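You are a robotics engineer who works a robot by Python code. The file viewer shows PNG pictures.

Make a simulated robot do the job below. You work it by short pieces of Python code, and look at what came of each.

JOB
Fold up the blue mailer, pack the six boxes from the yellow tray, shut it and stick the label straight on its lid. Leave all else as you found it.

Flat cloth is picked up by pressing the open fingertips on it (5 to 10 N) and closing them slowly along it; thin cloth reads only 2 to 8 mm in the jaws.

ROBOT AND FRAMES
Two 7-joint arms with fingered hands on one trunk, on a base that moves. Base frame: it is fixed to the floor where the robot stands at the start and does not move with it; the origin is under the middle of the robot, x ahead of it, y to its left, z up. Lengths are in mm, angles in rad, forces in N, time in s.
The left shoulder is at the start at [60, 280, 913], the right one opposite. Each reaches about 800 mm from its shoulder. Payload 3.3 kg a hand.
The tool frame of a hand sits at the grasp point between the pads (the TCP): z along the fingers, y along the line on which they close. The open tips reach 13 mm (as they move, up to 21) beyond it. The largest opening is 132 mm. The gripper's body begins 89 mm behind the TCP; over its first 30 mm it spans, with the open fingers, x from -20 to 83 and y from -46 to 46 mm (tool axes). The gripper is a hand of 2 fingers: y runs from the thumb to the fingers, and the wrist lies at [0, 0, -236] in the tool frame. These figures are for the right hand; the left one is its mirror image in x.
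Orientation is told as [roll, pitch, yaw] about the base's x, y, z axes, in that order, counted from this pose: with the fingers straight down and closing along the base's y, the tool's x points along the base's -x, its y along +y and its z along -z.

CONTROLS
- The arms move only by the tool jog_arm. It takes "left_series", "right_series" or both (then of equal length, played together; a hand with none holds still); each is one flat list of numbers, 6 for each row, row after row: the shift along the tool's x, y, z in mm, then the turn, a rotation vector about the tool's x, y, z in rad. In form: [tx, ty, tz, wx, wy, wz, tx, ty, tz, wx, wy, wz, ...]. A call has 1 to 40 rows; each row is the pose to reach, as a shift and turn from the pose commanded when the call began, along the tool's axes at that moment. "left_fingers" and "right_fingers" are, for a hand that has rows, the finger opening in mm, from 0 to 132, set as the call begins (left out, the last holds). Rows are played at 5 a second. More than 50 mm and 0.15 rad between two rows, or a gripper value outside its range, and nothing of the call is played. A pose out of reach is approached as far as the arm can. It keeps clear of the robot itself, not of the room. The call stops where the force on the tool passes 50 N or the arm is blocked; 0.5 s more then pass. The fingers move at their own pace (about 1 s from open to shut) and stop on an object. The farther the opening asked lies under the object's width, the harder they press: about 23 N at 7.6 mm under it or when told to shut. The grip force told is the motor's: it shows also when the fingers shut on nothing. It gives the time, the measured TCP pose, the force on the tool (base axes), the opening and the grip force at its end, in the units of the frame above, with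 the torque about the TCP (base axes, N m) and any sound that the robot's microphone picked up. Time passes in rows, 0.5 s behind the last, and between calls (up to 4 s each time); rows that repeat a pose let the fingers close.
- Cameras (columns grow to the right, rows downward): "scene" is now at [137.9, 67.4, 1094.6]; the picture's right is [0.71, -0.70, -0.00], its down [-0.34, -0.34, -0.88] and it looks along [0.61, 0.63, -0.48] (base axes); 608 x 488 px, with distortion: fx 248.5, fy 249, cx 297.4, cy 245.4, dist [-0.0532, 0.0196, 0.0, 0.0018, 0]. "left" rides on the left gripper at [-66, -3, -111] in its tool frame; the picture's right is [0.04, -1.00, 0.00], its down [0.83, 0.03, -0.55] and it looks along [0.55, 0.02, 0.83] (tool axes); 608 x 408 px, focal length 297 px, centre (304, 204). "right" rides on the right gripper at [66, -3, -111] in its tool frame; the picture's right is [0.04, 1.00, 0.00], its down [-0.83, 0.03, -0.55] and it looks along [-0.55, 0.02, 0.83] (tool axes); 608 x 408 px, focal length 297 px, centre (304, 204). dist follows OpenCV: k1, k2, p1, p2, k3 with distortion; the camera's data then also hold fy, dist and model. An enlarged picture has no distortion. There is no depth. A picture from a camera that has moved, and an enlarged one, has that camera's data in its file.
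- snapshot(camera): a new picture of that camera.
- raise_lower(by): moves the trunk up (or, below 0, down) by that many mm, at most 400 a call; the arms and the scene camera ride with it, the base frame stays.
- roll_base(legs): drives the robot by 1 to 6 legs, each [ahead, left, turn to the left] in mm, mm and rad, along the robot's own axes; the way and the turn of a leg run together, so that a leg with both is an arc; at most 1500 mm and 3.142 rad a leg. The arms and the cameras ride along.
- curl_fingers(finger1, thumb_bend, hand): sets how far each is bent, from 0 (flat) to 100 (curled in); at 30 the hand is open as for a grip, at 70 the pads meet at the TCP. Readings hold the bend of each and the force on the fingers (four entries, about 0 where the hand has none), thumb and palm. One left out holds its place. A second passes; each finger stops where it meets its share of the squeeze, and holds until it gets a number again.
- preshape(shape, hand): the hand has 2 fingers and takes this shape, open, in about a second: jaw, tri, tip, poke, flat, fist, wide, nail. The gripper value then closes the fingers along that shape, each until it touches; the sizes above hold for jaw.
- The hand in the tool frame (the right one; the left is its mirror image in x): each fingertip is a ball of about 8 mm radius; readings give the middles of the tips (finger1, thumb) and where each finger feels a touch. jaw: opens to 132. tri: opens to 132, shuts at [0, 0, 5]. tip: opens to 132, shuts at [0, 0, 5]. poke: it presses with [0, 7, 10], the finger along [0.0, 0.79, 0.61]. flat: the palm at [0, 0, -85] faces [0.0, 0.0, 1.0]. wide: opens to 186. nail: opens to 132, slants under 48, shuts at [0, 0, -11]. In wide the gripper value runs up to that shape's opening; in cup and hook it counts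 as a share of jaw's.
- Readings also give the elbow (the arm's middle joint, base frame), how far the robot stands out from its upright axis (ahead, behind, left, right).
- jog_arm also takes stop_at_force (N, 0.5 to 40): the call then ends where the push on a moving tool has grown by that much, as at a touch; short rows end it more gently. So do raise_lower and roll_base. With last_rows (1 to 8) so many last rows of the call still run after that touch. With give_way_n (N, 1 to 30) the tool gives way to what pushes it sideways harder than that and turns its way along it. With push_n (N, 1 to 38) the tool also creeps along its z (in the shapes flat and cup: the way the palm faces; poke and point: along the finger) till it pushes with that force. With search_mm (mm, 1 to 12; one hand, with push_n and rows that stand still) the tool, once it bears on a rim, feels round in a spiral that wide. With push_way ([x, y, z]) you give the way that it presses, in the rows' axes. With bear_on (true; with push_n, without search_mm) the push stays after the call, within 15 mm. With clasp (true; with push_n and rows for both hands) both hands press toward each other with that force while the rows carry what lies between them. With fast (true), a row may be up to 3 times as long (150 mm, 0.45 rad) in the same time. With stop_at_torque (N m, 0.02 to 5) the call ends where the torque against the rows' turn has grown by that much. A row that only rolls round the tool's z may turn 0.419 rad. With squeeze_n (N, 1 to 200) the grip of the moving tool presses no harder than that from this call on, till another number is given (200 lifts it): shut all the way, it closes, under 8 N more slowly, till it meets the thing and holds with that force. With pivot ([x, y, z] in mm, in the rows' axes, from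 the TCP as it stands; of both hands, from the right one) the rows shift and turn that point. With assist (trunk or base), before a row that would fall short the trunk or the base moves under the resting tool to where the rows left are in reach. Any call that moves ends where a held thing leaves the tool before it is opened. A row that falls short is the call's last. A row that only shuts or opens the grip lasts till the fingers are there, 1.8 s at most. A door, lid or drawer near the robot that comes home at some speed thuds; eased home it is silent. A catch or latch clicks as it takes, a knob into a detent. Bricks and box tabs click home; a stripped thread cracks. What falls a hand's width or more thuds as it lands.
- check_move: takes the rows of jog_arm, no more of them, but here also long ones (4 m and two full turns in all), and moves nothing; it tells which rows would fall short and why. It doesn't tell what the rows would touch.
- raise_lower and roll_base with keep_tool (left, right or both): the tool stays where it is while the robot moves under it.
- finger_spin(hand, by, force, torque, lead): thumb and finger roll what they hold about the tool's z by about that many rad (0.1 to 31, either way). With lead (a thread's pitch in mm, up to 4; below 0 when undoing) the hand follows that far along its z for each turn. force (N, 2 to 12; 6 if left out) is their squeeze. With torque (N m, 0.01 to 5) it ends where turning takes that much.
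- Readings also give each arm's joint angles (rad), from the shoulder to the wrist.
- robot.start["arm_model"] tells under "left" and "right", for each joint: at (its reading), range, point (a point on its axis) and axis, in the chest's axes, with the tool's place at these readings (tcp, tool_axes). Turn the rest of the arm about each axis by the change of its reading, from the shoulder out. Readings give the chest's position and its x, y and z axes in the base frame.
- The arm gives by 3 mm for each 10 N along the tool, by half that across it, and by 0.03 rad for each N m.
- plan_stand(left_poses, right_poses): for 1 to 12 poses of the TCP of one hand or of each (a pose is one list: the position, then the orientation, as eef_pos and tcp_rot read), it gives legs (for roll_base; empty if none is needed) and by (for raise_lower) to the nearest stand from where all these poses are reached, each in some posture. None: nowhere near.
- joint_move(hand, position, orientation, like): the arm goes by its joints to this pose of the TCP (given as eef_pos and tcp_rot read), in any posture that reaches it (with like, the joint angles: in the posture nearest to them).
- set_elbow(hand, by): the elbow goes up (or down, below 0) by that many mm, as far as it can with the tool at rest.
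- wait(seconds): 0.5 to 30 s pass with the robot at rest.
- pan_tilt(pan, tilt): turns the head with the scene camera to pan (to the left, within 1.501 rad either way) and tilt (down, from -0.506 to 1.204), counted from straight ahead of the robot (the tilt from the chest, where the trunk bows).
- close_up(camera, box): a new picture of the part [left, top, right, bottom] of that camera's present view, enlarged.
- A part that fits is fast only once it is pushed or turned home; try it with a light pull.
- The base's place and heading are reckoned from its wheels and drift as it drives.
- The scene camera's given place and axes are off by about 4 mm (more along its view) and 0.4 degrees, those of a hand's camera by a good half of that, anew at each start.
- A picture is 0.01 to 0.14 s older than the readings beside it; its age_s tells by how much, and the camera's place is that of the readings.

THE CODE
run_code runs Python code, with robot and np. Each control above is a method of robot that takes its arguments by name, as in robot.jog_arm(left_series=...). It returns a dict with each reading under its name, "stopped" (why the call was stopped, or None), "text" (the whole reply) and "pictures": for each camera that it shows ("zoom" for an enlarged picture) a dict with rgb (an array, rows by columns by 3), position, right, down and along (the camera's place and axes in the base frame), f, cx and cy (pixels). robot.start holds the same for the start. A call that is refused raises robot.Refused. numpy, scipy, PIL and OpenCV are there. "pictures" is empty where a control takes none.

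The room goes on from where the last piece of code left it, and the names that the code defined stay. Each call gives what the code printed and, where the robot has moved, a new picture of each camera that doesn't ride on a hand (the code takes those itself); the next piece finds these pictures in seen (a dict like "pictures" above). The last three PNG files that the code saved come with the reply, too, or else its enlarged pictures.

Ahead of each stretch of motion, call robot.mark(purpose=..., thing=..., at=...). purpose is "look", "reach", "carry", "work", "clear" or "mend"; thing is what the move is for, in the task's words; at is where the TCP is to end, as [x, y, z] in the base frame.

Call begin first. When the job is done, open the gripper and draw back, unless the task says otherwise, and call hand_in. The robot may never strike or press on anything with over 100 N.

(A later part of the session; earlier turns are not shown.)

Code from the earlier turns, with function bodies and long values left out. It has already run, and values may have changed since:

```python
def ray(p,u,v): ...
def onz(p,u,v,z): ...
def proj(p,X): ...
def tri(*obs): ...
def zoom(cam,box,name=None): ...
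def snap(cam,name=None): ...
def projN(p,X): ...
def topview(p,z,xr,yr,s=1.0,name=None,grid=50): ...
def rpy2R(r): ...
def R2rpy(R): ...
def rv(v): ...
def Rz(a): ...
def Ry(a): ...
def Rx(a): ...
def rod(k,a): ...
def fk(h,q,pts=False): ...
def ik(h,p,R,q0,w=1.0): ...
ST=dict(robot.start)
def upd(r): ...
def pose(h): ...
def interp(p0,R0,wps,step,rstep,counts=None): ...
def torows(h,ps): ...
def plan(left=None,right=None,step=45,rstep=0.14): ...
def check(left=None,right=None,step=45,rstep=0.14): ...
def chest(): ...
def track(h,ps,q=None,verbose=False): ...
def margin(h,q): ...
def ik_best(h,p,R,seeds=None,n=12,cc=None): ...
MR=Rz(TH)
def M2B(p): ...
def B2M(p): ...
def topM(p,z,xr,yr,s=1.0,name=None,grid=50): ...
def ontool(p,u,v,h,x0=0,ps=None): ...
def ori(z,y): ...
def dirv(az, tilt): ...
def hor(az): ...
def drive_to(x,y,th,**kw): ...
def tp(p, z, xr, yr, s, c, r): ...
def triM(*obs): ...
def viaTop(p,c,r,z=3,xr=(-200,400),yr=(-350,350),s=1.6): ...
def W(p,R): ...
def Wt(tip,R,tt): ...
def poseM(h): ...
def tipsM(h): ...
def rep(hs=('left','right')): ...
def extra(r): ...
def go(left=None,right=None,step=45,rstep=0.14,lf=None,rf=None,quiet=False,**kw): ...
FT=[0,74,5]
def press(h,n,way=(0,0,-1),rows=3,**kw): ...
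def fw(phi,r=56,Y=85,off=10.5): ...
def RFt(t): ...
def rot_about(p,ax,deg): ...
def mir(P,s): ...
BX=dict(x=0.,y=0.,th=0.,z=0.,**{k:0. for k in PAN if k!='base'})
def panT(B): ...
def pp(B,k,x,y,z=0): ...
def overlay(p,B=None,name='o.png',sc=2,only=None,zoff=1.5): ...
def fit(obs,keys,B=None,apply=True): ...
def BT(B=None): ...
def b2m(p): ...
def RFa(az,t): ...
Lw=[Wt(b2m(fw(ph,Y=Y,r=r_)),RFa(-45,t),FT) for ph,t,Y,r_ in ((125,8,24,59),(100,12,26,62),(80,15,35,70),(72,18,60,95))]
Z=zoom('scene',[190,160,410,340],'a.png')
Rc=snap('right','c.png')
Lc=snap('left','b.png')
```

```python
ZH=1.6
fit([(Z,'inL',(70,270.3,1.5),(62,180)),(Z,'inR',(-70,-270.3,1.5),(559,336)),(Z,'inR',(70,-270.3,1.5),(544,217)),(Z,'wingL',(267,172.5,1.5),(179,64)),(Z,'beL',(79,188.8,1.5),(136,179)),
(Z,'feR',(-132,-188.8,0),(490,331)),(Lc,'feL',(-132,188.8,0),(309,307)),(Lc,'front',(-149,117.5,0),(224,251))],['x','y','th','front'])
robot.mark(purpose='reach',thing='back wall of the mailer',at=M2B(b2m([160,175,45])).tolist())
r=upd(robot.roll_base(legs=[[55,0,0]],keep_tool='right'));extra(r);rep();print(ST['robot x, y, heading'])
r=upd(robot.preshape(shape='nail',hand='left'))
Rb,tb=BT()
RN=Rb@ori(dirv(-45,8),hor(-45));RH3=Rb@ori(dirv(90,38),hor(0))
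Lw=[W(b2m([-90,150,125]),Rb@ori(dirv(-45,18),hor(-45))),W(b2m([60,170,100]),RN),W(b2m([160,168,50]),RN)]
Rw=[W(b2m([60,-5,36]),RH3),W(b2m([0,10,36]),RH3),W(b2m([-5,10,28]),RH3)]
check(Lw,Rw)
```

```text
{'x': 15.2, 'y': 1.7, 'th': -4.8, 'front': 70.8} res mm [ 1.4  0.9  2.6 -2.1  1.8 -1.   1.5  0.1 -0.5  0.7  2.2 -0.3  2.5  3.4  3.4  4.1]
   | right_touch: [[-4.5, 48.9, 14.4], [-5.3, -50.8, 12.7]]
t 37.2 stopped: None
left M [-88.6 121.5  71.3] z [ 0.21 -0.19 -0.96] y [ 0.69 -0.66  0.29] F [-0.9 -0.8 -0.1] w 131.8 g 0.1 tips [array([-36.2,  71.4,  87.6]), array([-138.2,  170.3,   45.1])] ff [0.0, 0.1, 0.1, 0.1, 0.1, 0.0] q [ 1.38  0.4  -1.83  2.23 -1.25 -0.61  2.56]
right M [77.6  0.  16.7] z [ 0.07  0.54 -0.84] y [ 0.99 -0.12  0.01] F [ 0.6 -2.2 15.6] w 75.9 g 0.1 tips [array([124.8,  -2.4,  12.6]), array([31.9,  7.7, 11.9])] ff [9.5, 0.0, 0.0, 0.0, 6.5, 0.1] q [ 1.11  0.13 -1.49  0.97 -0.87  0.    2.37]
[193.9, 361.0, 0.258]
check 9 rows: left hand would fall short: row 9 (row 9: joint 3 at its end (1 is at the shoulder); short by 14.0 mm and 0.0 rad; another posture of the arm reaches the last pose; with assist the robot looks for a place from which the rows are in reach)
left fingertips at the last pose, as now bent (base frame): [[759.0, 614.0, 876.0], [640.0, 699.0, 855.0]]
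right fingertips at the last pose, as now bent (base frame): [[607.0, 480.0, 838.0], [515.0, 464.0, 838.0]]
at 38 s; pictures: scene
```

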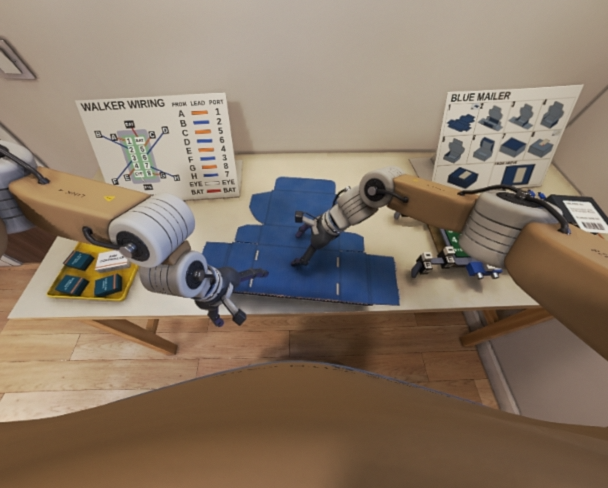

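```python
RN=Rb@ori(dirv(-42,22),hor(-42))
Lw=[W(b2m([-60,140,120]),Rb@ori(dirv(-45,20),hor(-45))),W(b2m([70,170,85]),RN),W(b2m([160,170,35]),RN)]
r=check(Lw,Rw)
if 'short' not in r['text']:
    robot.mark(purpose='reach',thing='lid wing (left hand), base (right hand)',at=Lw[-1][0].tolist())
    go(Lw,Rw,lf=24,rf=44)
    press('right',16,rows=5,bear_on=True)
    Z=zoom('scene',[190,160,410,340],'a.png');Lc=snap('left','b.png');Lz=zoom('left',[204,120,404,290],'c.png')
    print(ST['left_fingertips'],ST['left_bend'])
```

```text
check 9 rows: every row is in reach
left fingertips at the last pose, as now bent (base frame): [[758.0, 621.0, 878.0], [642.0, 695.0, 823.0]]
right fingertips at the last pose, as now bent (base frame): [[607.0, 480.0, 838.0], [515.0, 464.0, 838.0]]
   | left joints allow a turn about the tool's z of: [5.411, -0.698]
   | right joints allow a turn about the tool's z of: [1.745, -6.109]
   | stopped in row 3 (right hand): the held thing left the tool; the commanded pose is now the measured one
t 39.1 stopped: stopped in row 3 (right hand): the held thing left the tool; the commanded pose is now the measured one
left M [-55.2 137.9 100.8] z [ 0.22 -0.23 -0.95] y [ 0.64 -0.7   0.32] F [0.7 1.6 0.5] w 87.9 g 0.0 tips [array([-24.7, 104.6, 111. ]), array([-87.7, 173.1,  79.1])] ff [0.0, 0.0, 0.0, 0.0, 0.0, 0.0] q [ 1.44  0.55 -1.75  2.23 -1.2  -0.48  2.32]
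right M [71.6 -7.  22.1] z [ 0.05  0.58 -0.82] y [ 1.  -0.1 -0. ] F [-0.5 -0.8 -0.1] w 22.1 g 23.4 tips [array([71.7, -9.4, 25.9]), array([60.6, -6.8, 22.4])] ff [0.0, 0.0, 0.0, 0.0, 0.0, 0.0] q [ 1.09  0.19 -1.46  1.03 -0.86  0.03  2.34]
   | left_mean force: [-0.12, -0.17, 0.03]
   | right_mean force: [-0.17, -3.38, 13.35]
   | right_touch: [[-5.4, 28.4, 14.2], [-5.9, -33.6, 14.5]]
   | right joints allow a turn about the tool's z of: [1.745, -6.109]
t 40.9 stopped: None
right M [73.5 -6.9 16.5] z [ 0.05  0.58 -0.81] y [ 1.   -0.09 -0.  ] F [-2.2 -3.3 17.4] w 43.7 g 0.1 tips [array([102.4,  -6.4,  12.6]), array([43. , -0.1, 12.6])] ff [7.9, 0.0, 0.0, 0.0, 9.4, 0.0] q [ 1.09  0.18 -1.47  0.98 -0.85  0.05  2.31]
[[0.5, 19.2, -11.3], [0.5, -21.7, -11.1]] [69.0, 52.0]
at 41 s; pictures: scene, a.png, b.png, c.png
```

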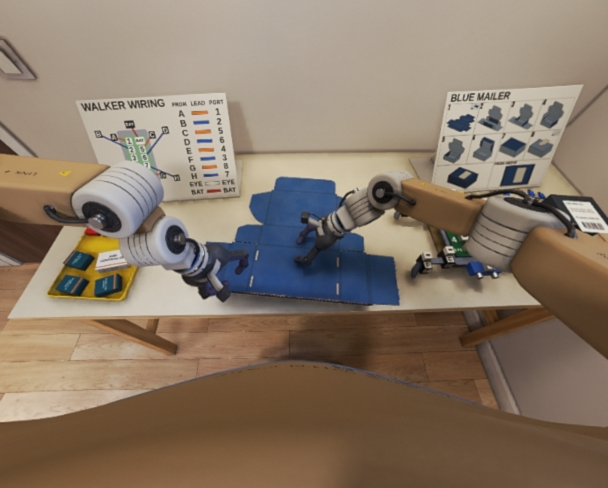

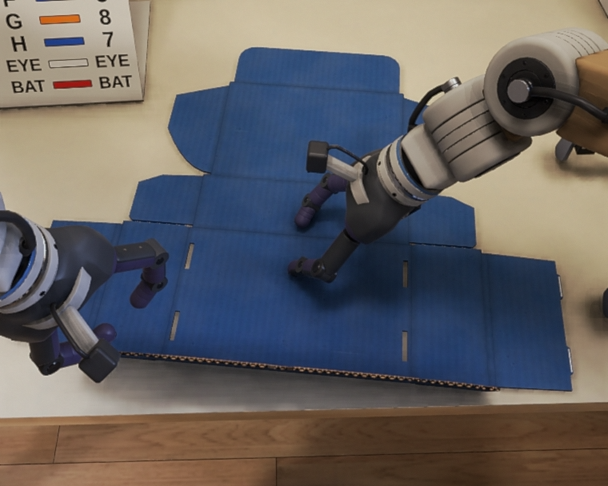

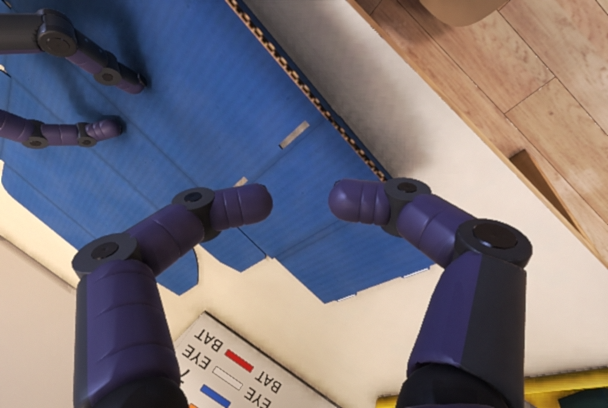

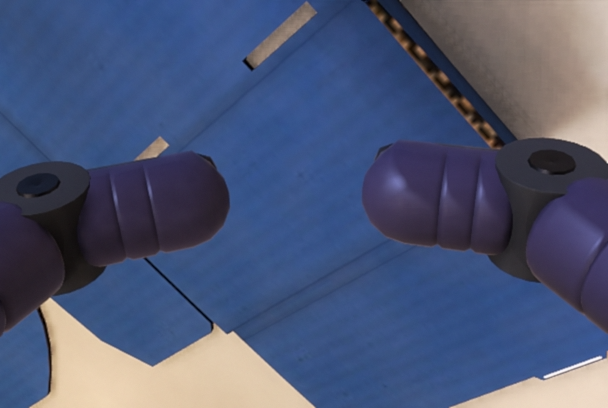

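```python
Lz2=zoom('left',[235,165,365,240],'a.png')
for nm,uv,x0 in [('f nail',(213,159),-5),('f nail',(213,159),0),('f nail',(213,159),5),('t nail',(378,150),-5),('t nail',(378,150),0),('t nail',(378,150),5),('f dip',(37,185),-12),('t dip',(552,163),-12),('f tipend',(230,200),0),('t tipend',(362,195),0)]:
    print(nm,ontool(Lz,*uv,'left',x0))
print('pip',ontool(Lc,104,250,'left',-13),ontool(Lc,496,235,'left',-13))
zoom('scene',[205,240,260,310],'b.png');zoom('scene',[288,205,340,275],'c.png');
```

```text
f nail [-5.    15.513 -0.351]
f nail [ 0.    16.986  8.365]
f nail [ 5.    18.459 17.081]
t nail [ -5.    -13.982   0.76 ]
t nail [  0.    -14.843   9.564]
t nail [  5.    -15.703  18.367]
f dip [-12.     39.73  -18.571]
t dip [-12.    -38.566 -17.447]
f tipend [ 0.    12.457 -6.253]
t tipend [  0.    -10.67   -6.113]
pip [-13.     55.917 -47.316] [-13.    -54.699 -46.22 ]
at 41 s; pictures: a.png, b.png, c.png
```

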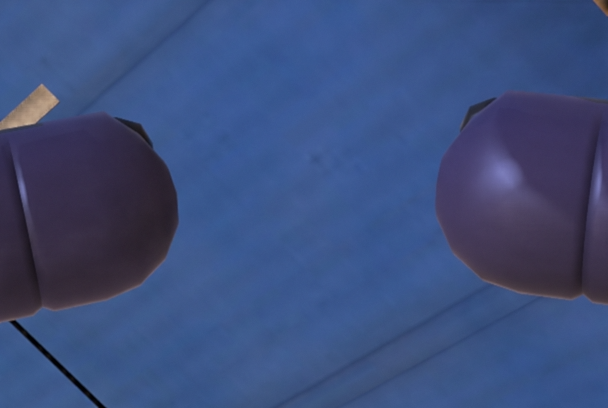

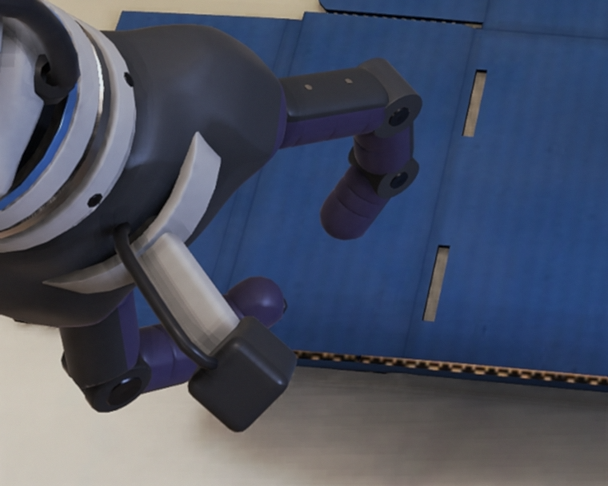

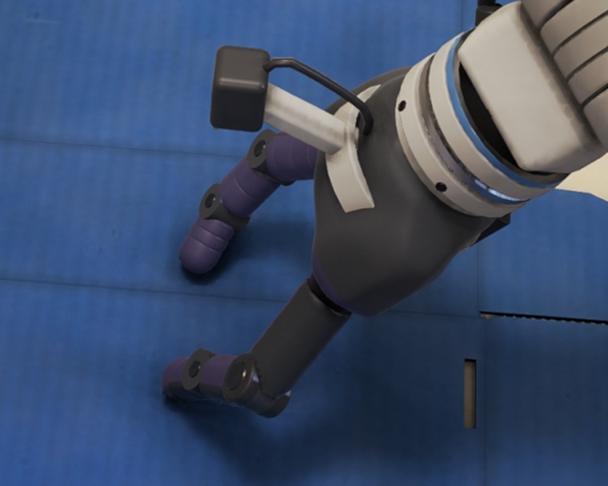

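```python
BX['feL']=BX['feR']=0
fit([(Z,'inL',(70,270.3,1.5),(53,220)),(Z,'inR',(-70,-270.3,1.5),(571,390)),(Z,'inR',(70,-270.3,1.5),(555,261)),(Z,'wingL',(267,172.5,1.5),(174,95)),(Z,'beL',(79,188.8,1.5),(130,219)),(Z,'beR',(79,-188.8,1.5),(475,248)),
(Z,'feR',(-132,-188.8,0),(500,389))],['x','y','th','front'])
print('edge',B2M(onz(Z,100,417,820)),B2M(onz(Z,590,402,820)))
S=snap('scene');_=topM(S,0,(-250,450),(-750,800),0.8,'a.png',100)
overlay(Z,name='b.png')
# where is the trunk's front?
print('chest edge ray',[B2M(onz(S,300,361,z)).round() for z in (1300,1200,1100)])
```

```text
{'x': 15.0, 'y': 3.8, 'th': -5.1, 'front': 70.8} res mm [-0.3  0.4  0.4 -0.3 -0.5 -0.1  2.2  0.2 -2.4  0.4  1.  -0.7 -0.5 -0. ]
edge [-106.118  180.       0.   ] [ -89.351 -275.272    0.   ]
chest edge ray [array([-272.,   -5.,  480.]), array([-259.,   -5.,  380.]), array([-246.,   -6.,  280.])]
at 41 s; pictures: a.png, b.png
```

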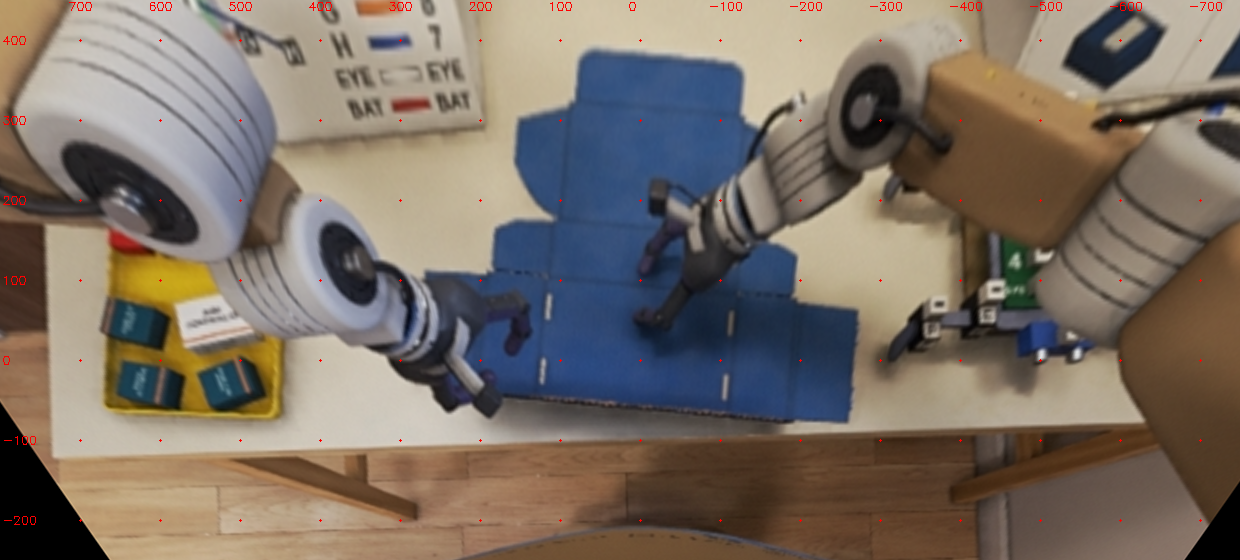

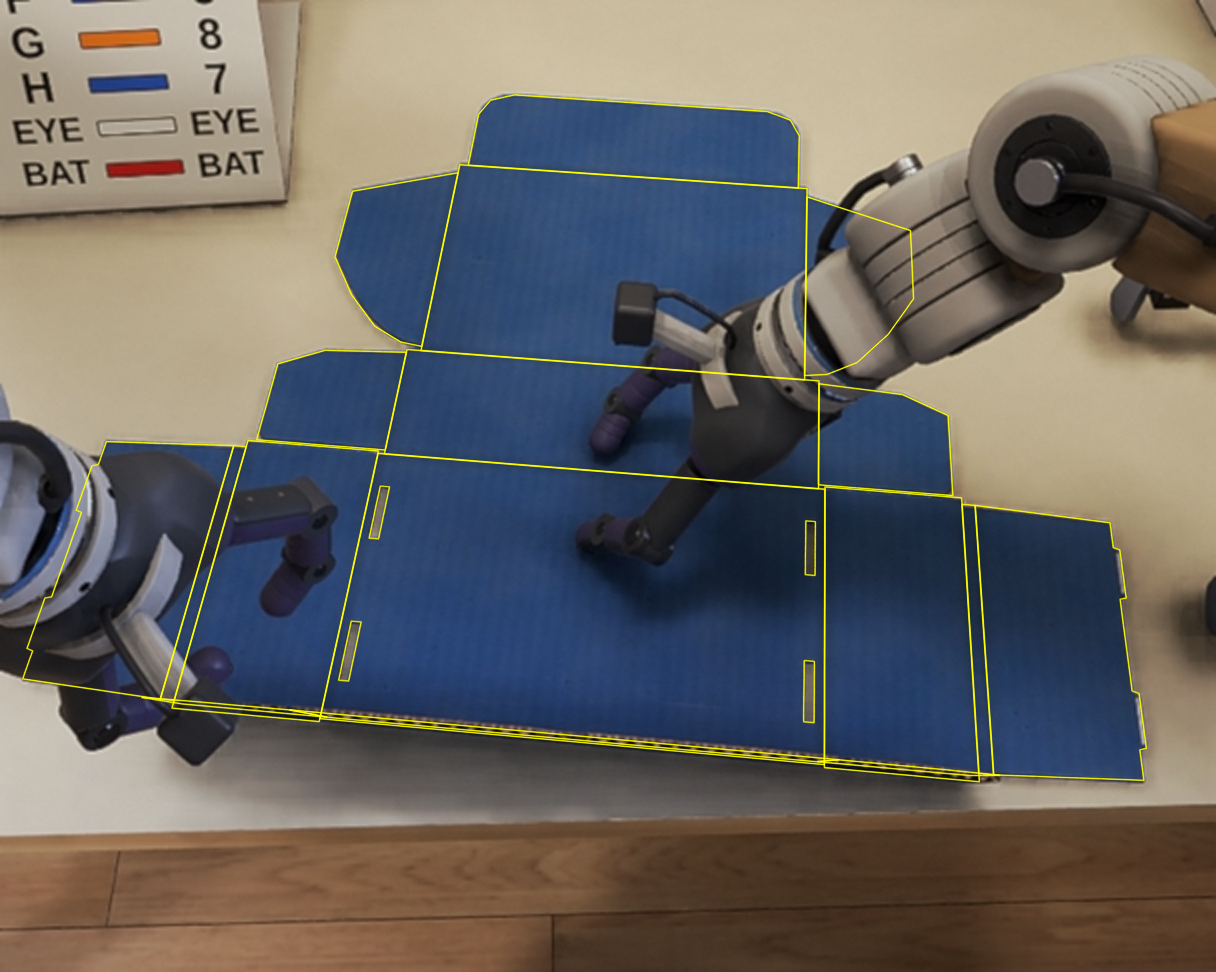

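```python
def edgeX(Y): return -99.5-0.0368*Y
Rb,tb=BT()
RHb=ori(dirv(90,38),hor(0))
B1=dict(BX);B1.update(x=edgeX(10)+32,y=10.,th=2.1);Rb1,tb1=BT(B1)
def RLk(phi,az=-90,tilt=68):   # left hand lying along the back of the lid, rolled with it
    a=np.radians(phi);return ori(dirv(az,tilt),[np.cos(a),0,np.sin(a)])
Lw=[W([-30,180,125],ori(dirv(-55,35),hor(-30))),W([40,235,115],ori(dirv(-75,52),hor(-10))),W(Rb1@[173,235,75]+tb1,Rb1@RLk(0))]
Rw=[W(b2m([55,-3,30]),Rb@RHb),W(b2m([-5,10,34]),Rb@RHb),W(b2m([-17,10,25]),Rb@RHb)]
r=check(Lw,Rw)
if 'short' not in r['text']:
    robot.mark(purpose='reach',thing='front of the mailer base (right hand), lid (left hand)',at=Rw[-1][0].tolist())
    r=go(Lw,Rw,lf=56,rf=74)
    if not r['stopped']:
        press('right',6,rows=4)
        print(ST['left_fingertips'])
```

```text
check 12 rows: left hand would fall short: row 12 (row 12: the arm is stretched; short by 6.0 mm and 0.035 rad; the last pose is in reach with the trunk moved by -100.0 mm; with assist the robot looks for a place from which the rows are in reach)
left fingertips at the last pose, as now bent (base frame): [[600.0, 741.0, 899.0], [562.0, 729.0, 899.0]]
right fingertips at the last pose, as now bent (base frame): [[577.0, 480.0, 834.0], [518.0, 470.0, 834.0]]
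at 41 s; pictures: scene
```

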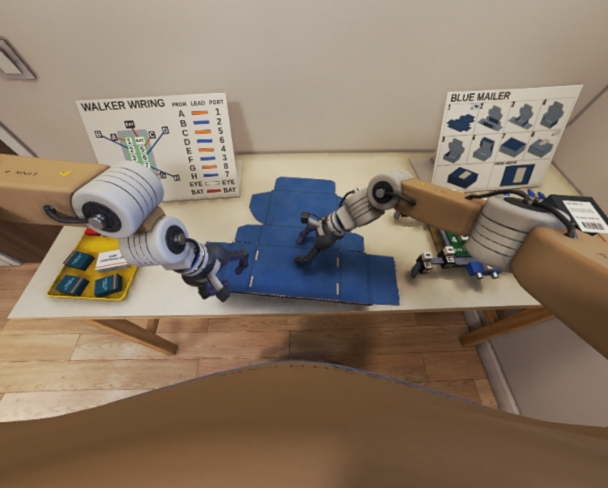

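```python
robot.mark(purpose='reach',thing='front of the mailer base (right hand), lid (left hand)',at=Rw[-1][0].tolist())
r=upd(robot.raise_lower(by=-80,keep_tool='both'));extra(r);rep()
Lw=[W([-10,190,125],ori(dirv(-60,38),hor(-25))),W([50,235,110],ori(dirv(-75,54),hor(-5))),W(Rb1@[173,225,70]+tb1,Rb1@RLk(0,-84))]
r=check(Lw,Rw)
if 'short' not in r['text']:
    r=go(Lw,Rw,lf=56,rf=74)
    if not r['stopped']:
        press('right',6,rows=4)
        print(ST['left_fingertips'])
```

```text
| right_touch: [[-4.8, 29.3, 14.1], [-5.5, -32.8, 14.5]]
t 42.8 stopped: None
left M [-56.4 138.2 101.2] z [ 0.22 -0.23 -0.95] y [ 0.64 -0.7   0.32] F [ 0.2 -1.2 -0.3] w 23.2 g 0.1 tips [array([-46.9, 126.9, 118.7]), array([-71.3, 154.9, 104.8])] ff [0.0, 0.1, 0.0, 0.0, 0.0, 0.1] q [ 1.69  0.55 -1.64  2.37 -1.32 -0.23  2.55]
right M [72.8 -7.6 17.3] z [ 0.06  0.58 -0.81] y [ 1.  -0.1  0. ] F [-2.3 -3.8 14.1] w 42.6 g 0.0 tips [array([103.1,  -7.7,  13.7]), array([43.9, -2. , 12.6])] ff [7.9, 0.0, 0.1, 0.1, 6.1, 0.0] q [ 1.21  0.27 -1.36  1.27 -1.01 -0.04  2.51]
check 12 rows: every row is in reach
left fingertips at the last pose, as now bent (base frame): [[604.0, 733.0, 895.0], [566.0, 718.0, 893.0]]
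right fingertips at the last pose, as now bent (base frame): [[579.0, 481.0, 833.0], [520.0, 471.0, 833.0]]
   | left joints allow a turn about the tool's z of: [6.283, -1.571]
   | right joints allow a turn about the tool's z of: [0.349, -6.283]
t 46.3 stopped: None
left M [ 97.2 241.5  69.4] z [ 0.13 -0.92 -0.38] y [0.99 0.13 0.03] F [0.2 0.6 0.8] w 53.8 g 0.0 tips [array([131.5, 251. ,  72.2]), array([ 60.7, 243.5,  70.1])] ff [0.0, 0.0, 0.1, 0.1, 0.0, 0.1] q [ 1.19  0.86 -1.6   1.07 -0.54  1.01  2.2 ]
right M [-1.8 15.3 17.3] z [ 0.05  0.61 -0.79] y [ 1.   -0.09 -0.  ] F [-0.4 -0.5  0.4] w 73.4 g 0.2 tips [array([43.3, 14.2, 13.1]), array([-46.5,  22.2,  12.8])] ff [0.0, 0.1, 0.1, 0.1, 0.1, 0.0] q [ 1.09  0.35 -1.34  1.65 -1.   -0.24  2.69]
   | left_mean force: [0.06, 0.27, -0.14]
   | right_mean force: [-0.38, -0.5, 4.85]
   | right_touch: [[-5.3, 46.7, 14.2], [-4.7, -50.1, 13.1]]
   | right joints allow a turn about the tool's z of: [0.524, -6.283]
t 47.4 stopped: None
right M [-0.7 15.3 17.4] z [ 0.06  0.61 -0.79] y [ 1.   -0.09  0.  ] F [-1.3 -1.7  7.4] w 72.9 g 0.0 tips [array([44.2, 14.2, 14.1]), array([-45.4,  22.2,  12.7])] ff [6.1, 0.0, 0.0, 0.0, 1.1, 0.1] q [ 1.08  0.35 -1.34  1.65 -0.98 -0.25  2.68]
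[[0.4, 35.3, -5.3], [0.7, -35.9, -6.8]]
at 47 s; pictures: scene
```

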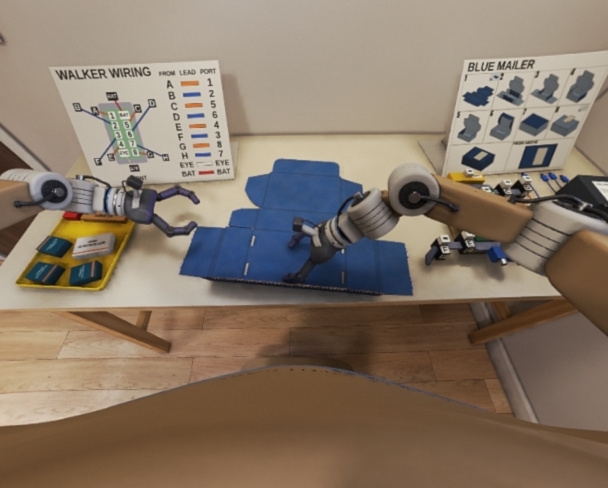

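```python
def carry(h,B0,B1_):
    R0_,t0=BT(B0);R1_,t1=BT(B1_);p,R=poseM(h)
    return W(R1_@R0_.T@(p-t0)+t1,R1_@R0_.T@R)
def way(h,w=(0,0,-1)): return [float(x) for x in pose(h)[1].T@MR@np.array(w,float)]
Rw=[carry('right',BX,B1)]
r=check(right=Rw,step=12)
if 'short' not in r['text']:
    robot.mark(purpose='work',thing='slide the mailer partly over the bench edge',at=Rw[-1][0].tolist())
    go(right=Rw,step=12,push_n=7,push_way=way('right'))
    robot.mark(purpose='reach',thing='lid of the mailer',at=ST['left_eef_pos'])
    upd(robot.preshape(shape='jaw',hand='left'))
    BX.update(B1);Z=zoom('scene',[170,170,430,378]);overlay(Z);snap('left','b.png');
```

```text
check 8 rows: every row is in reach
right fingertips at the last pose, as now bent (base frame): [[508.0, 470.0, 830.0], [423.0, 445.0, 830.0]]
   | right_touch: [[-4.3, 45.6, 14.5], [-4.4, -49.7, 12.4]]
   | right joints allow a turn about the tool's z of: [0.349, -6.109]
t 49.5 stopped: None
right M [-83.4  18.2  16.5] z [-0.01  0.61 -0.79] y [1.   0.03 0.01] F [ 3.7 -0.2  7.5] w 73.3 g 0.1 tips [array([-38.7,  22.6,  13.5]), array([-128.6,   19.7,   11.6])] ff [4.8, 0.1, 0.0, 0.0, 4.3, 0.0] q [ 1.01  0.39 -1.36  1.92 -1.03 -0.35  2.74]
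at 50 s; pictures: scene, o.png, b.png
```

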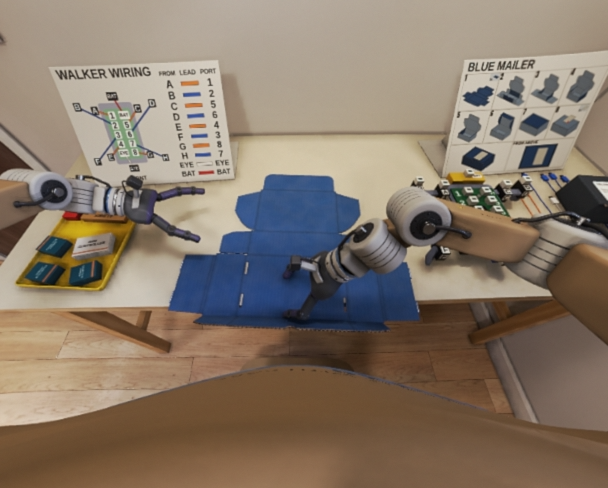

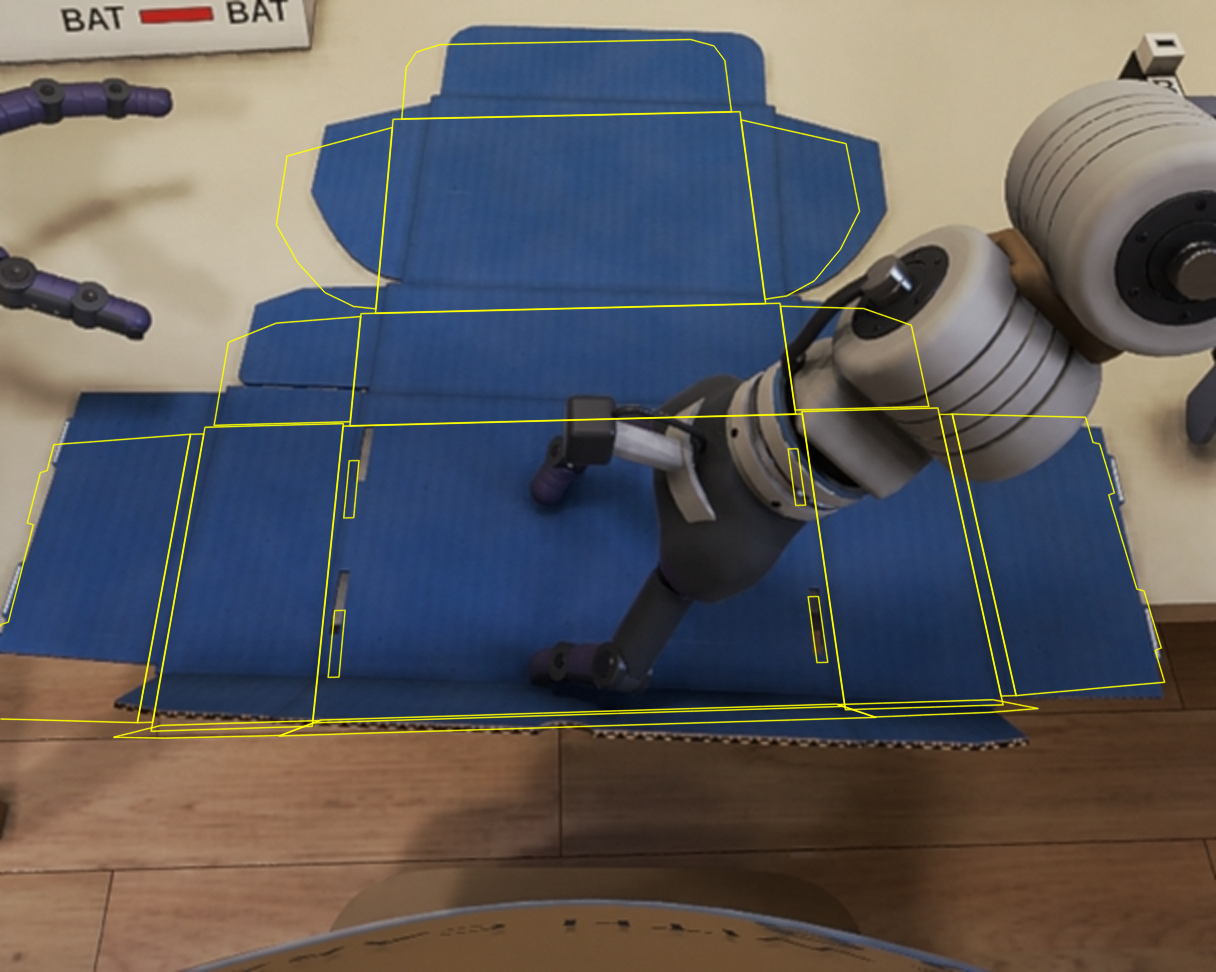

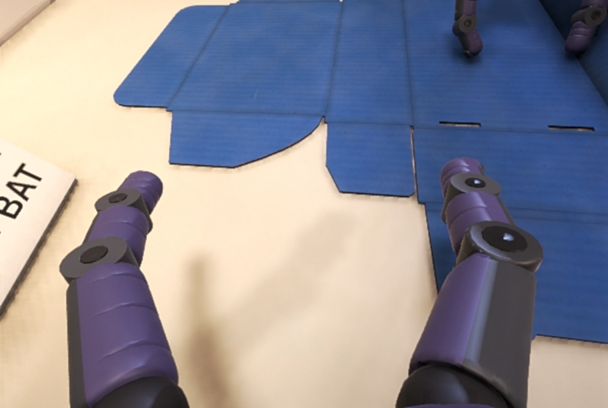

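```python
fit([(Z,'inL',(70,270.3,1.5),(40,196)),(Z,'inR',(-70,-270.3,1.5),(581,348)),(Z,'inR',(70,-270.3,1.5),(550,214)),(Z,'wingL',(267,172.5,1.5),(162,63)),(Z,'wingR',(267,-172.5,1.5),(439,71)),(Z,'beL',(79,188.8,1.5),(119,191)),
(Z,'feR',(-132,-188.8,0),(514,371)),(Z,'feL',(-132,188.8,0),(57,353))],['x','y','th','front'])
Lc=snap('left');overlay(Z);overlay(Lc,name='b.png');Rc=snap('right');overlay(Rc,name='c.png')
Rb,tb=BT()
def m2b(p): R,t=BT();return R.T@(np.array(p,float)-t)
print([m2b(t).round(1) for t in tipsM('right')],[m2b([edgeX(Y),Y,0]).round(1) for Y in (-270,-120,0,120,270)])
```

```text
{'x': -55.5, 'y': 7.9, 'th': -1.9, 'front': 59.0} res mm [ 0.6  0.1 -0.3 -0.3  0.3 -0.5  0.6  0.1  0.2  0.3 -1.   0.5 -0.2  0.  -0.2 -0.1]
[array([15.8, 15.5, 13.1]), array([-73.9,   9.3,  11.5])] [array([ -24.9, -278.9,    0. ]), array([ -35.3, -129.1,    0. ]), array([-43.7,  -9.3,   0. ]), array([-52. , 110.5,   0. ]), array([-62.4, 260.2,   0. ])]
at 50 s; pictures: o.png, b.png, c.png
```

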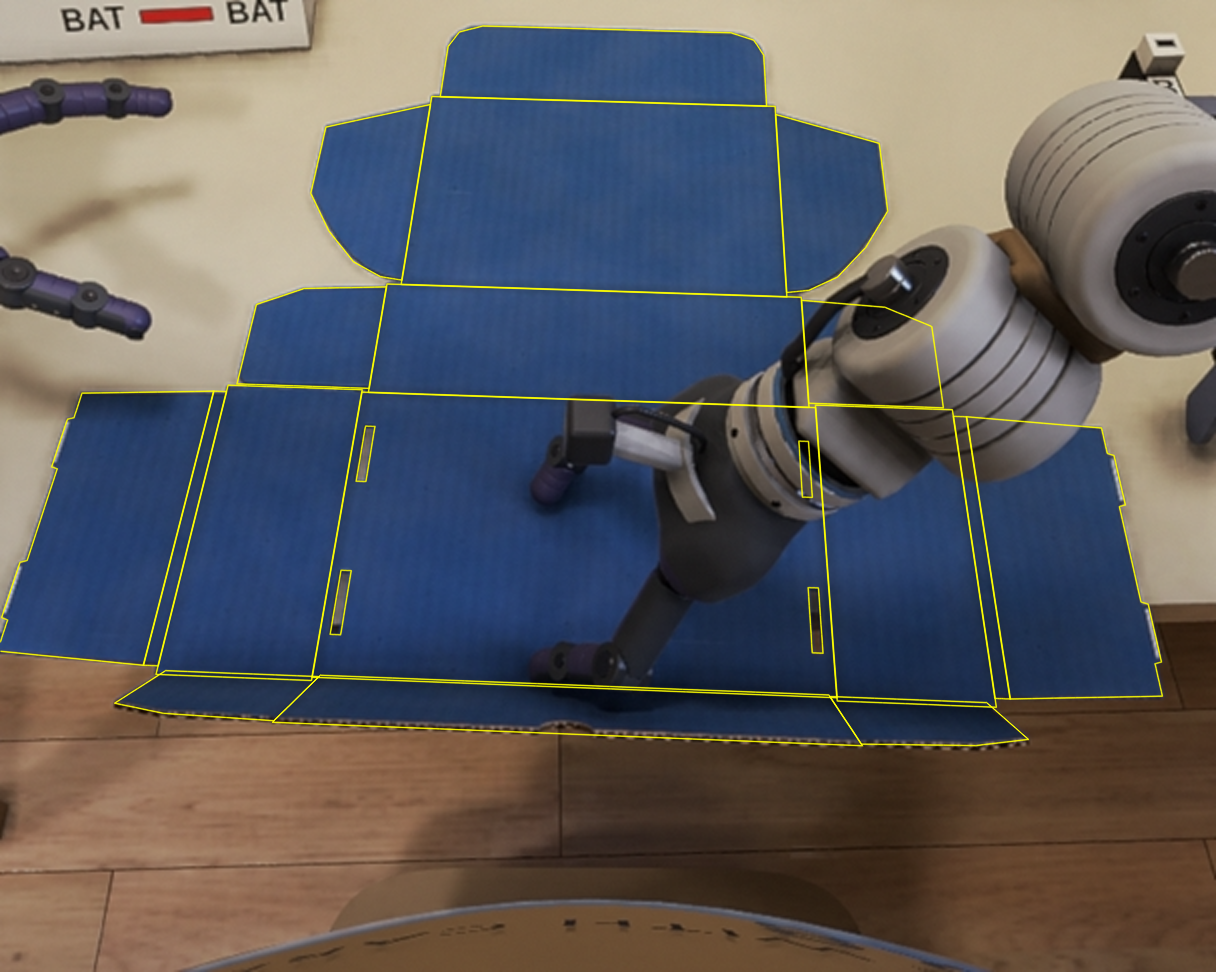

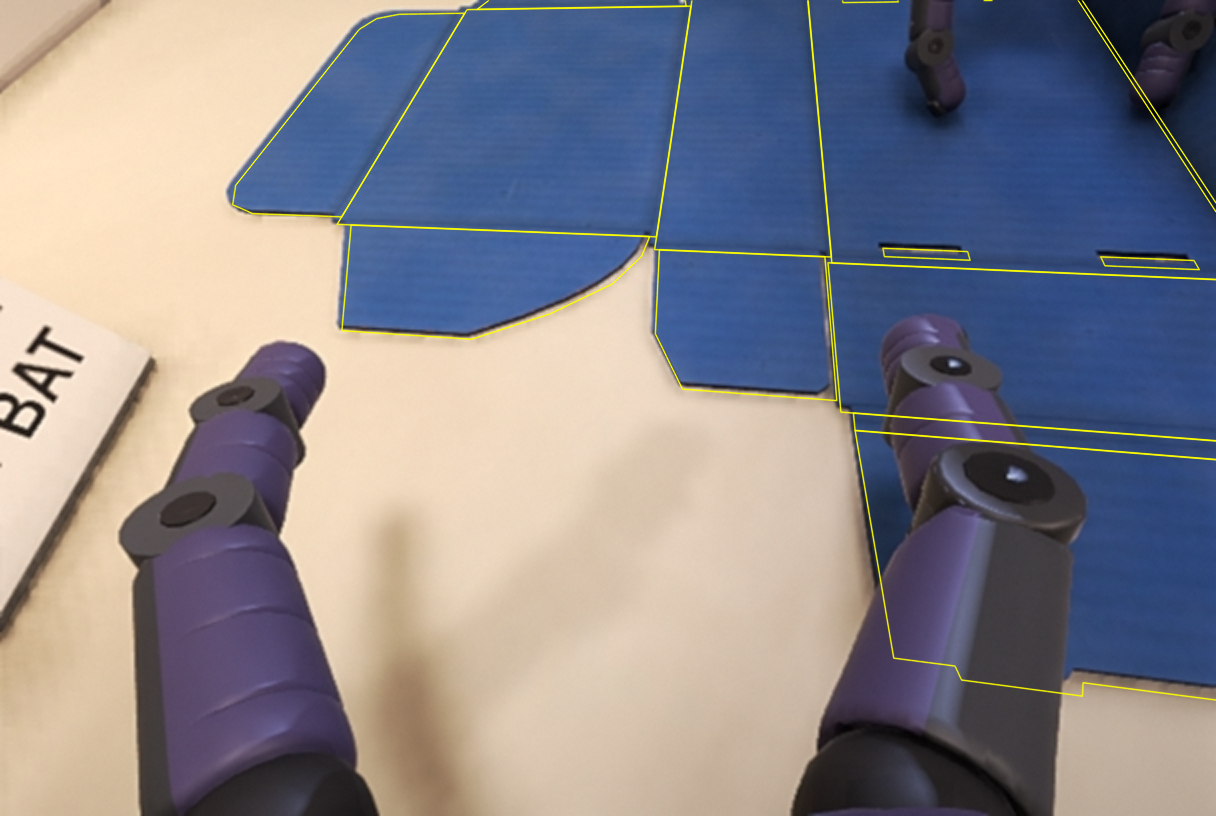

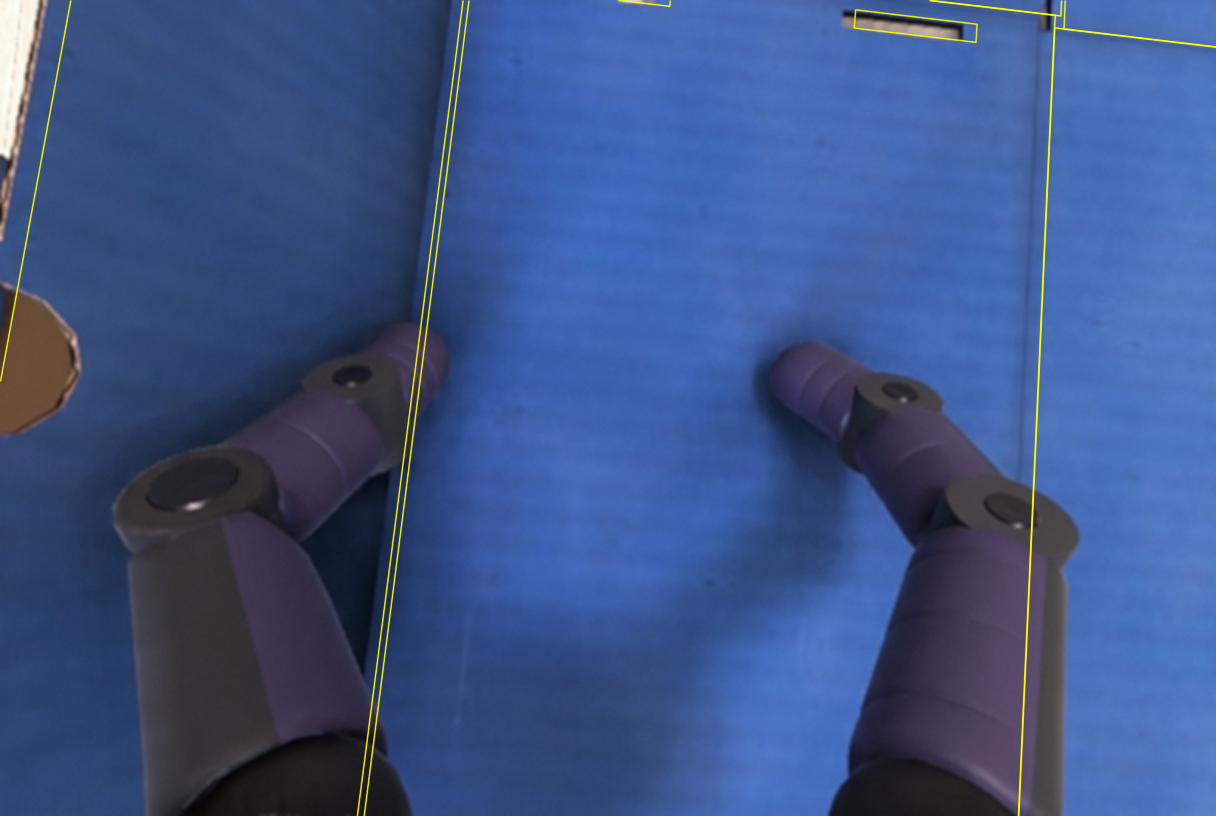

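```python
def rock(h,deg):
    p,R=poseM(h);e=np.array([-0.0368,1,0]);e/=np.linalg.norm(e);o=np.array([edgeX(15),15,0.])
    Q=rod(e,np.radians(-deg));return W(o+Q@(p-o),Q@R)
Rflat=pose('right')
Rw=[rock('right',5),rock('right',11),rock('right',16)]
Lw=[W(b2m([173,222,52]),Rb@RLk(0,-86)),W(b2m([173,217,36]),Rb@RLk(0,-88)),W(b2m([173,214,22]),Rb@RLk(0,-88))]
r=check(Lw,Rw,rstep=0.05)
if 'short' not in r['text']:
    robot.mark(purpose='work',thing='rock the mailer on the bench edge to lift its back',at=Rw[-1][0].tolist())
    go(Lw,Rw,rstep=0.05,lf=56)
    Z=zoom('scene',[170,150,430,358],'a.png');Lc=snap('left','b.png');Rc=snap('right','c.png')
```

```text
check 8 rows: left hand would fall short: row 7, 8 (row 7: the arm is stretched; short by 6.0 mm and 0.0 rad; the last pose is in reach with the trunk moved by -100.0 mm; with assist the robot looks for a place from which the rows are in reach)
left fingertips at the last pose, as now bent (base frame): [[694.0, 711.0, 842.0], [553.0, 675.0, 840.0]]
right fingertips at the last pose, as now bent (base frame): [[503.0, 469.0, 846.0], [421.0, 444.0, 821.0]]
at 50 s; pictures: scene
```

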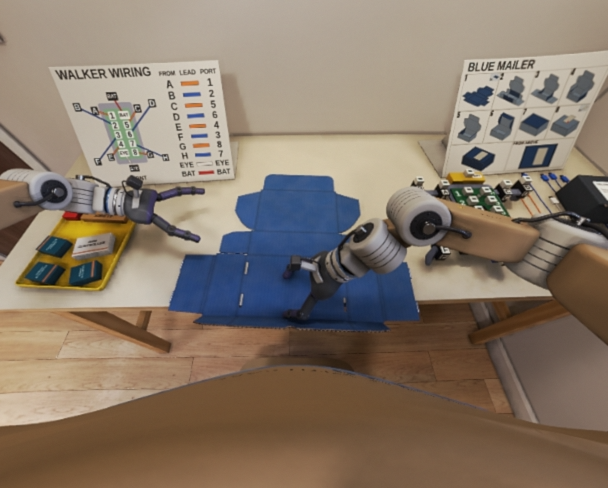

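```python
Lw=[W(b2m([172,226,52]),Rb@RLk(0,-80)),W(b2m([172,222,36]),Rb@RLk(0,-77)),W(b2m([172,219,24]),Rb@RLk(0,-76))]
r=check(Lw,Rw,rstep=0.05)
if 'short' not in r['text']:
    go(Lw,Rw,rstep=0.05,lf=56)
    Z=zoom('scene',[170,150,430,358],'a.png');Lc=snap('left','b.png');Rc=snap('right','c.png')
```

```text
check 7 rows: every row is in reach
left fingertips at the last pose, as now bent (base frame): [[688.0, 728.0, 849.0], [557.0, 668.0, 837.0]]
right fingertips at the last pose, as now bent (base frame): [[503.0, 469.0, 846.0], [421.0, 444.0, 821.0]]
   | right_touch: [[-4.4, 47.1, 13.6], [-5.6, -51.8, 12.8]]
   | left joints allow a turn about the tool's z of: [6.283, -1.396]
   | right joints allow a turn about the tool's z of: [0.524, -5.934]
t 52.2 stopped: None
left M [126.2 220.1  24.3] z [ 0.2  -0.91 -0.37] y [0.98 0.18 0.09] F [-0.1 -0.7  0.1] w 54.5 g 0.0 tips [array([159.5, 222.1,  24.7]), array([ 90.8, 209.2,  19. ])] ff [0.0, 0.1, 0.0, 0.1, 0.1, 0.1] q [ 1.09  0.69 -1.58  0.82 -0.45  1.03  2.15]
right M [-90.7  19.9  19.8] z [ 0.19  0.62 -0.76] y [0.96 0.03 0.26] F [ 0.6 -1.3  8.1] w 77.1 g 0.1 tips [array([-45.4,  24.9,  28.2]), array([-135.6,   20.9,    3.9])] ff [1.6, 0.0, 0.1, 0.0, 7.5, 0.0] q [ 0.93  0.42 -1.41  2.11 -0.91 -0.7   2.6 ]
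at 52 s; pictures: scene, a.png, b.png, c.png
```

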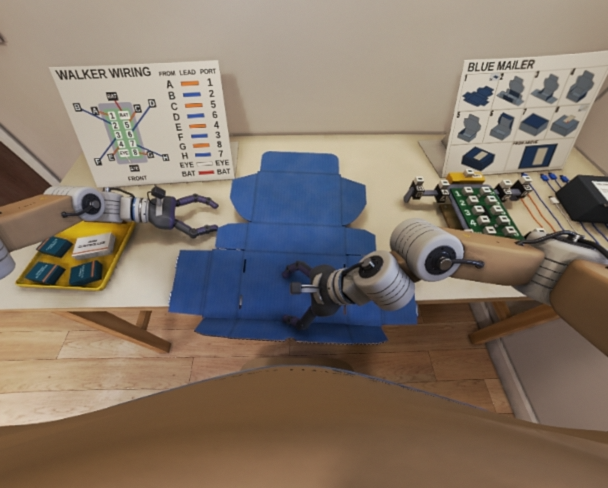

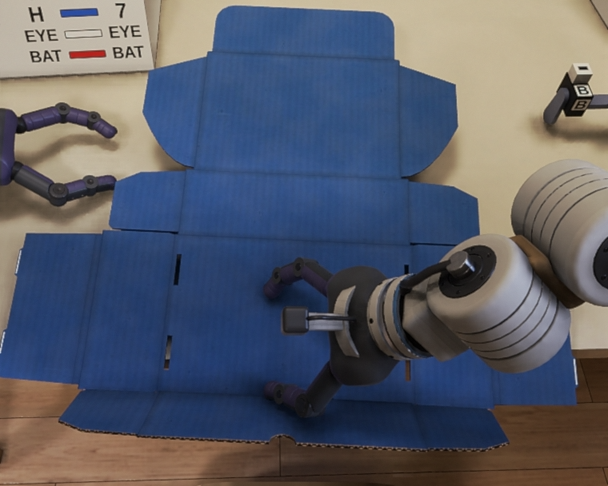

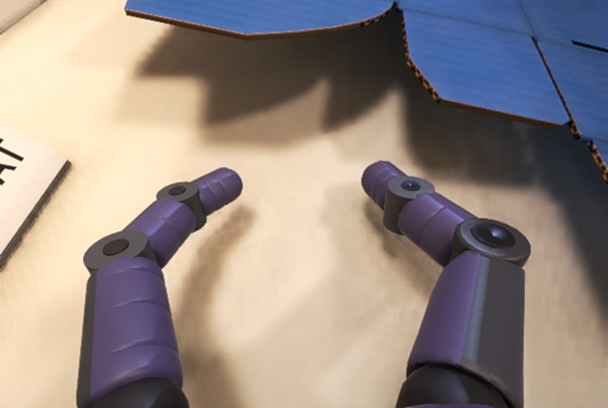

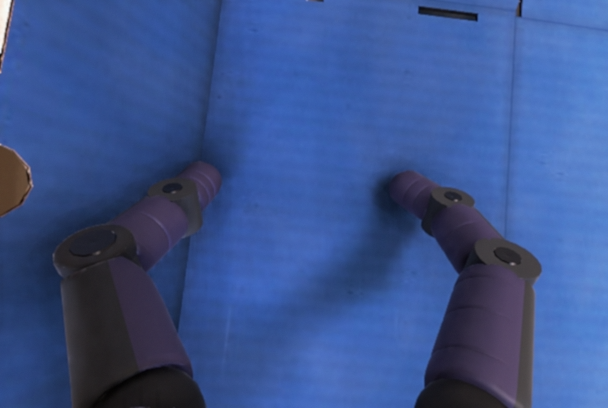

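```python
def backpose(phi,Y,az,tilt,r=95,off=12,B=None):
    a=np.radians(phi);d=np.array([np.cos(a),0,np.sin(a)]);n=np.array([np.sin(a),0,-np.cos(a)])
    z=dirv(az,tilt);y=np.cross(z,n);y*=np.sign(y@d)
    R_,t_=BT(B);return W(R_@(np.array([76.5,Y,1.6])+r*d+off*n)+t_,R_@ori(z,y))
L1=[W(b2m([172,175,23]),Rb@ori(dirv(-79,69),hor(11))),backpose(20,135,-82,70)]
L2=[backpose(25,128,-85,70),backpose(30,120,-88,70),backpose(35,112,-90,70)]
L3=[backpose(50,102,-95,70),backpose(65,98,-99,70),backpose(80,96,-102,70),backpose(90,95,-103,70),backpose(100,95,-103,70)]
r=check(L1+L2+L3,step=20)
if 'short' not in r['text']:
    robot.mark(purpose='reach',thing='under the back wall',at=L1[-1][0].tolist())
    r=go(L1,step=25)
    if not r['stopped']:
        robot.mark(purpose='work',thing='level the base and raise the back wall',at=L3[-1][0].tolist())
        r=go(L2,[rock('right',-5.3),rock('right',-10.6),rock('right',-15.3)],rstep=0.06)
    if not r['stopped']:
        press('right',16,rows=4,bear_on=True)
        Z=zoom('scene',[170,150,430,358],'a.png');Lc=snap('left','b.png')
```

```text
check 20 rows: every row is in reach
left fingertips at the last pose, as now bent (base frame): [[544.0, 544.0, 947.0], [551.0, 568.0, 881.0]]
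   | right_touch: [[-4.7, 45.7, 14.8], [-5.8, -50.6, 12.8]]
   | left joints allow a turn about the tool's z of: [6.109, -1.745]
t 53.9 stopped: None
left M [117.2 138.   22.2] z [ 0.1  -0.93 -0.34] y [ 0.94 -0.02  0.35] F [0.  0.1 0.3] w 55.7 g 0.0 tips [array([151.1, 133. ,  32.5]), array([ 83.6, 133.9,   7.5])] ff [0.0, 0.0, 0.0, 0.0, 0.2, 0.0] q [ 1.1   0.56 -1.62  0.88 -0.36  0.96  1.93]
   | left_touch: [[-9.2, 54.3, -47.7], [-9.0, -44.0, -62.9]]
   | right_touch: [[-5.7, 46.9, 13.0], -]
   | left joints allow a turn about the tool's z of: [5.76, -1.745]
   | right joints allow a turn about the tool's z of: [0.349, -6.109]
t 55.5 stopped: None
left M [109.9 116.1  46.3] z [-0.03 -0.94 -0.34] y [ 0.8  -0.22  0.56] F [ 2.   3.9 -2.6] w 56.6 g 0.1 tips [array([139.4, 103.5,  65.5]), array([ 80.7, 119.3,  24. ])] ff [3.2, 0.1, 0.0, 0.1, 1.0, 0.1] q [ 1.21  0.49 -1.78  0.82 -0.31  1.09  1.74]
right M [-84.3  18.4  20.2] z [ 0.    0.61 -0.79] y [1.   0.03 0.03] F [-0.6 -5.2 10.2] w 73.4 g 0.0 tips [array([-39.9,  22.7,  17.3]), array([-128.8,   20.3,   14.7])] ff [11.3, 0.1, 0.0, 0.1, 0.0, 0.0] q [ 1.    0.39 -1.35  1.94 -1.04 -0.39  2.75]
   | left_mean force: [0.27, 3.28, -3.05]
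   | left_touch: [[-8.6, 52.7, -49.6], [-8.9, -45.9, -62.9]]
   | right_mean force: [0.37, -3.9, 12.81]
   | right_touch: [[-5.2, 46.3, 13.8], [-5.1, -50.6, 12.8]]
   | right joints allow a turn about the tool's z of: [0.349, -6.109]
t 57.0 stopped: None
right M [-85.2  18.4  17.5] z [ 0.    0.61 -0.79] y [1.   0.03 0.03] F [-0.7 -4.9 14.8] w 74.2 g 0.0 tips [array([-40.9,  22.8,  14.6]), array([-129.7,   20.2,   11.9])] ff [12.6, 0.1, 0.0, 0.1, 2.2, 0.0] q [ 1.    0.39 -1.35  1.94 -1.04 -0.39  2.74]
at 57 s; pictures: scene, a.png, b.png
```

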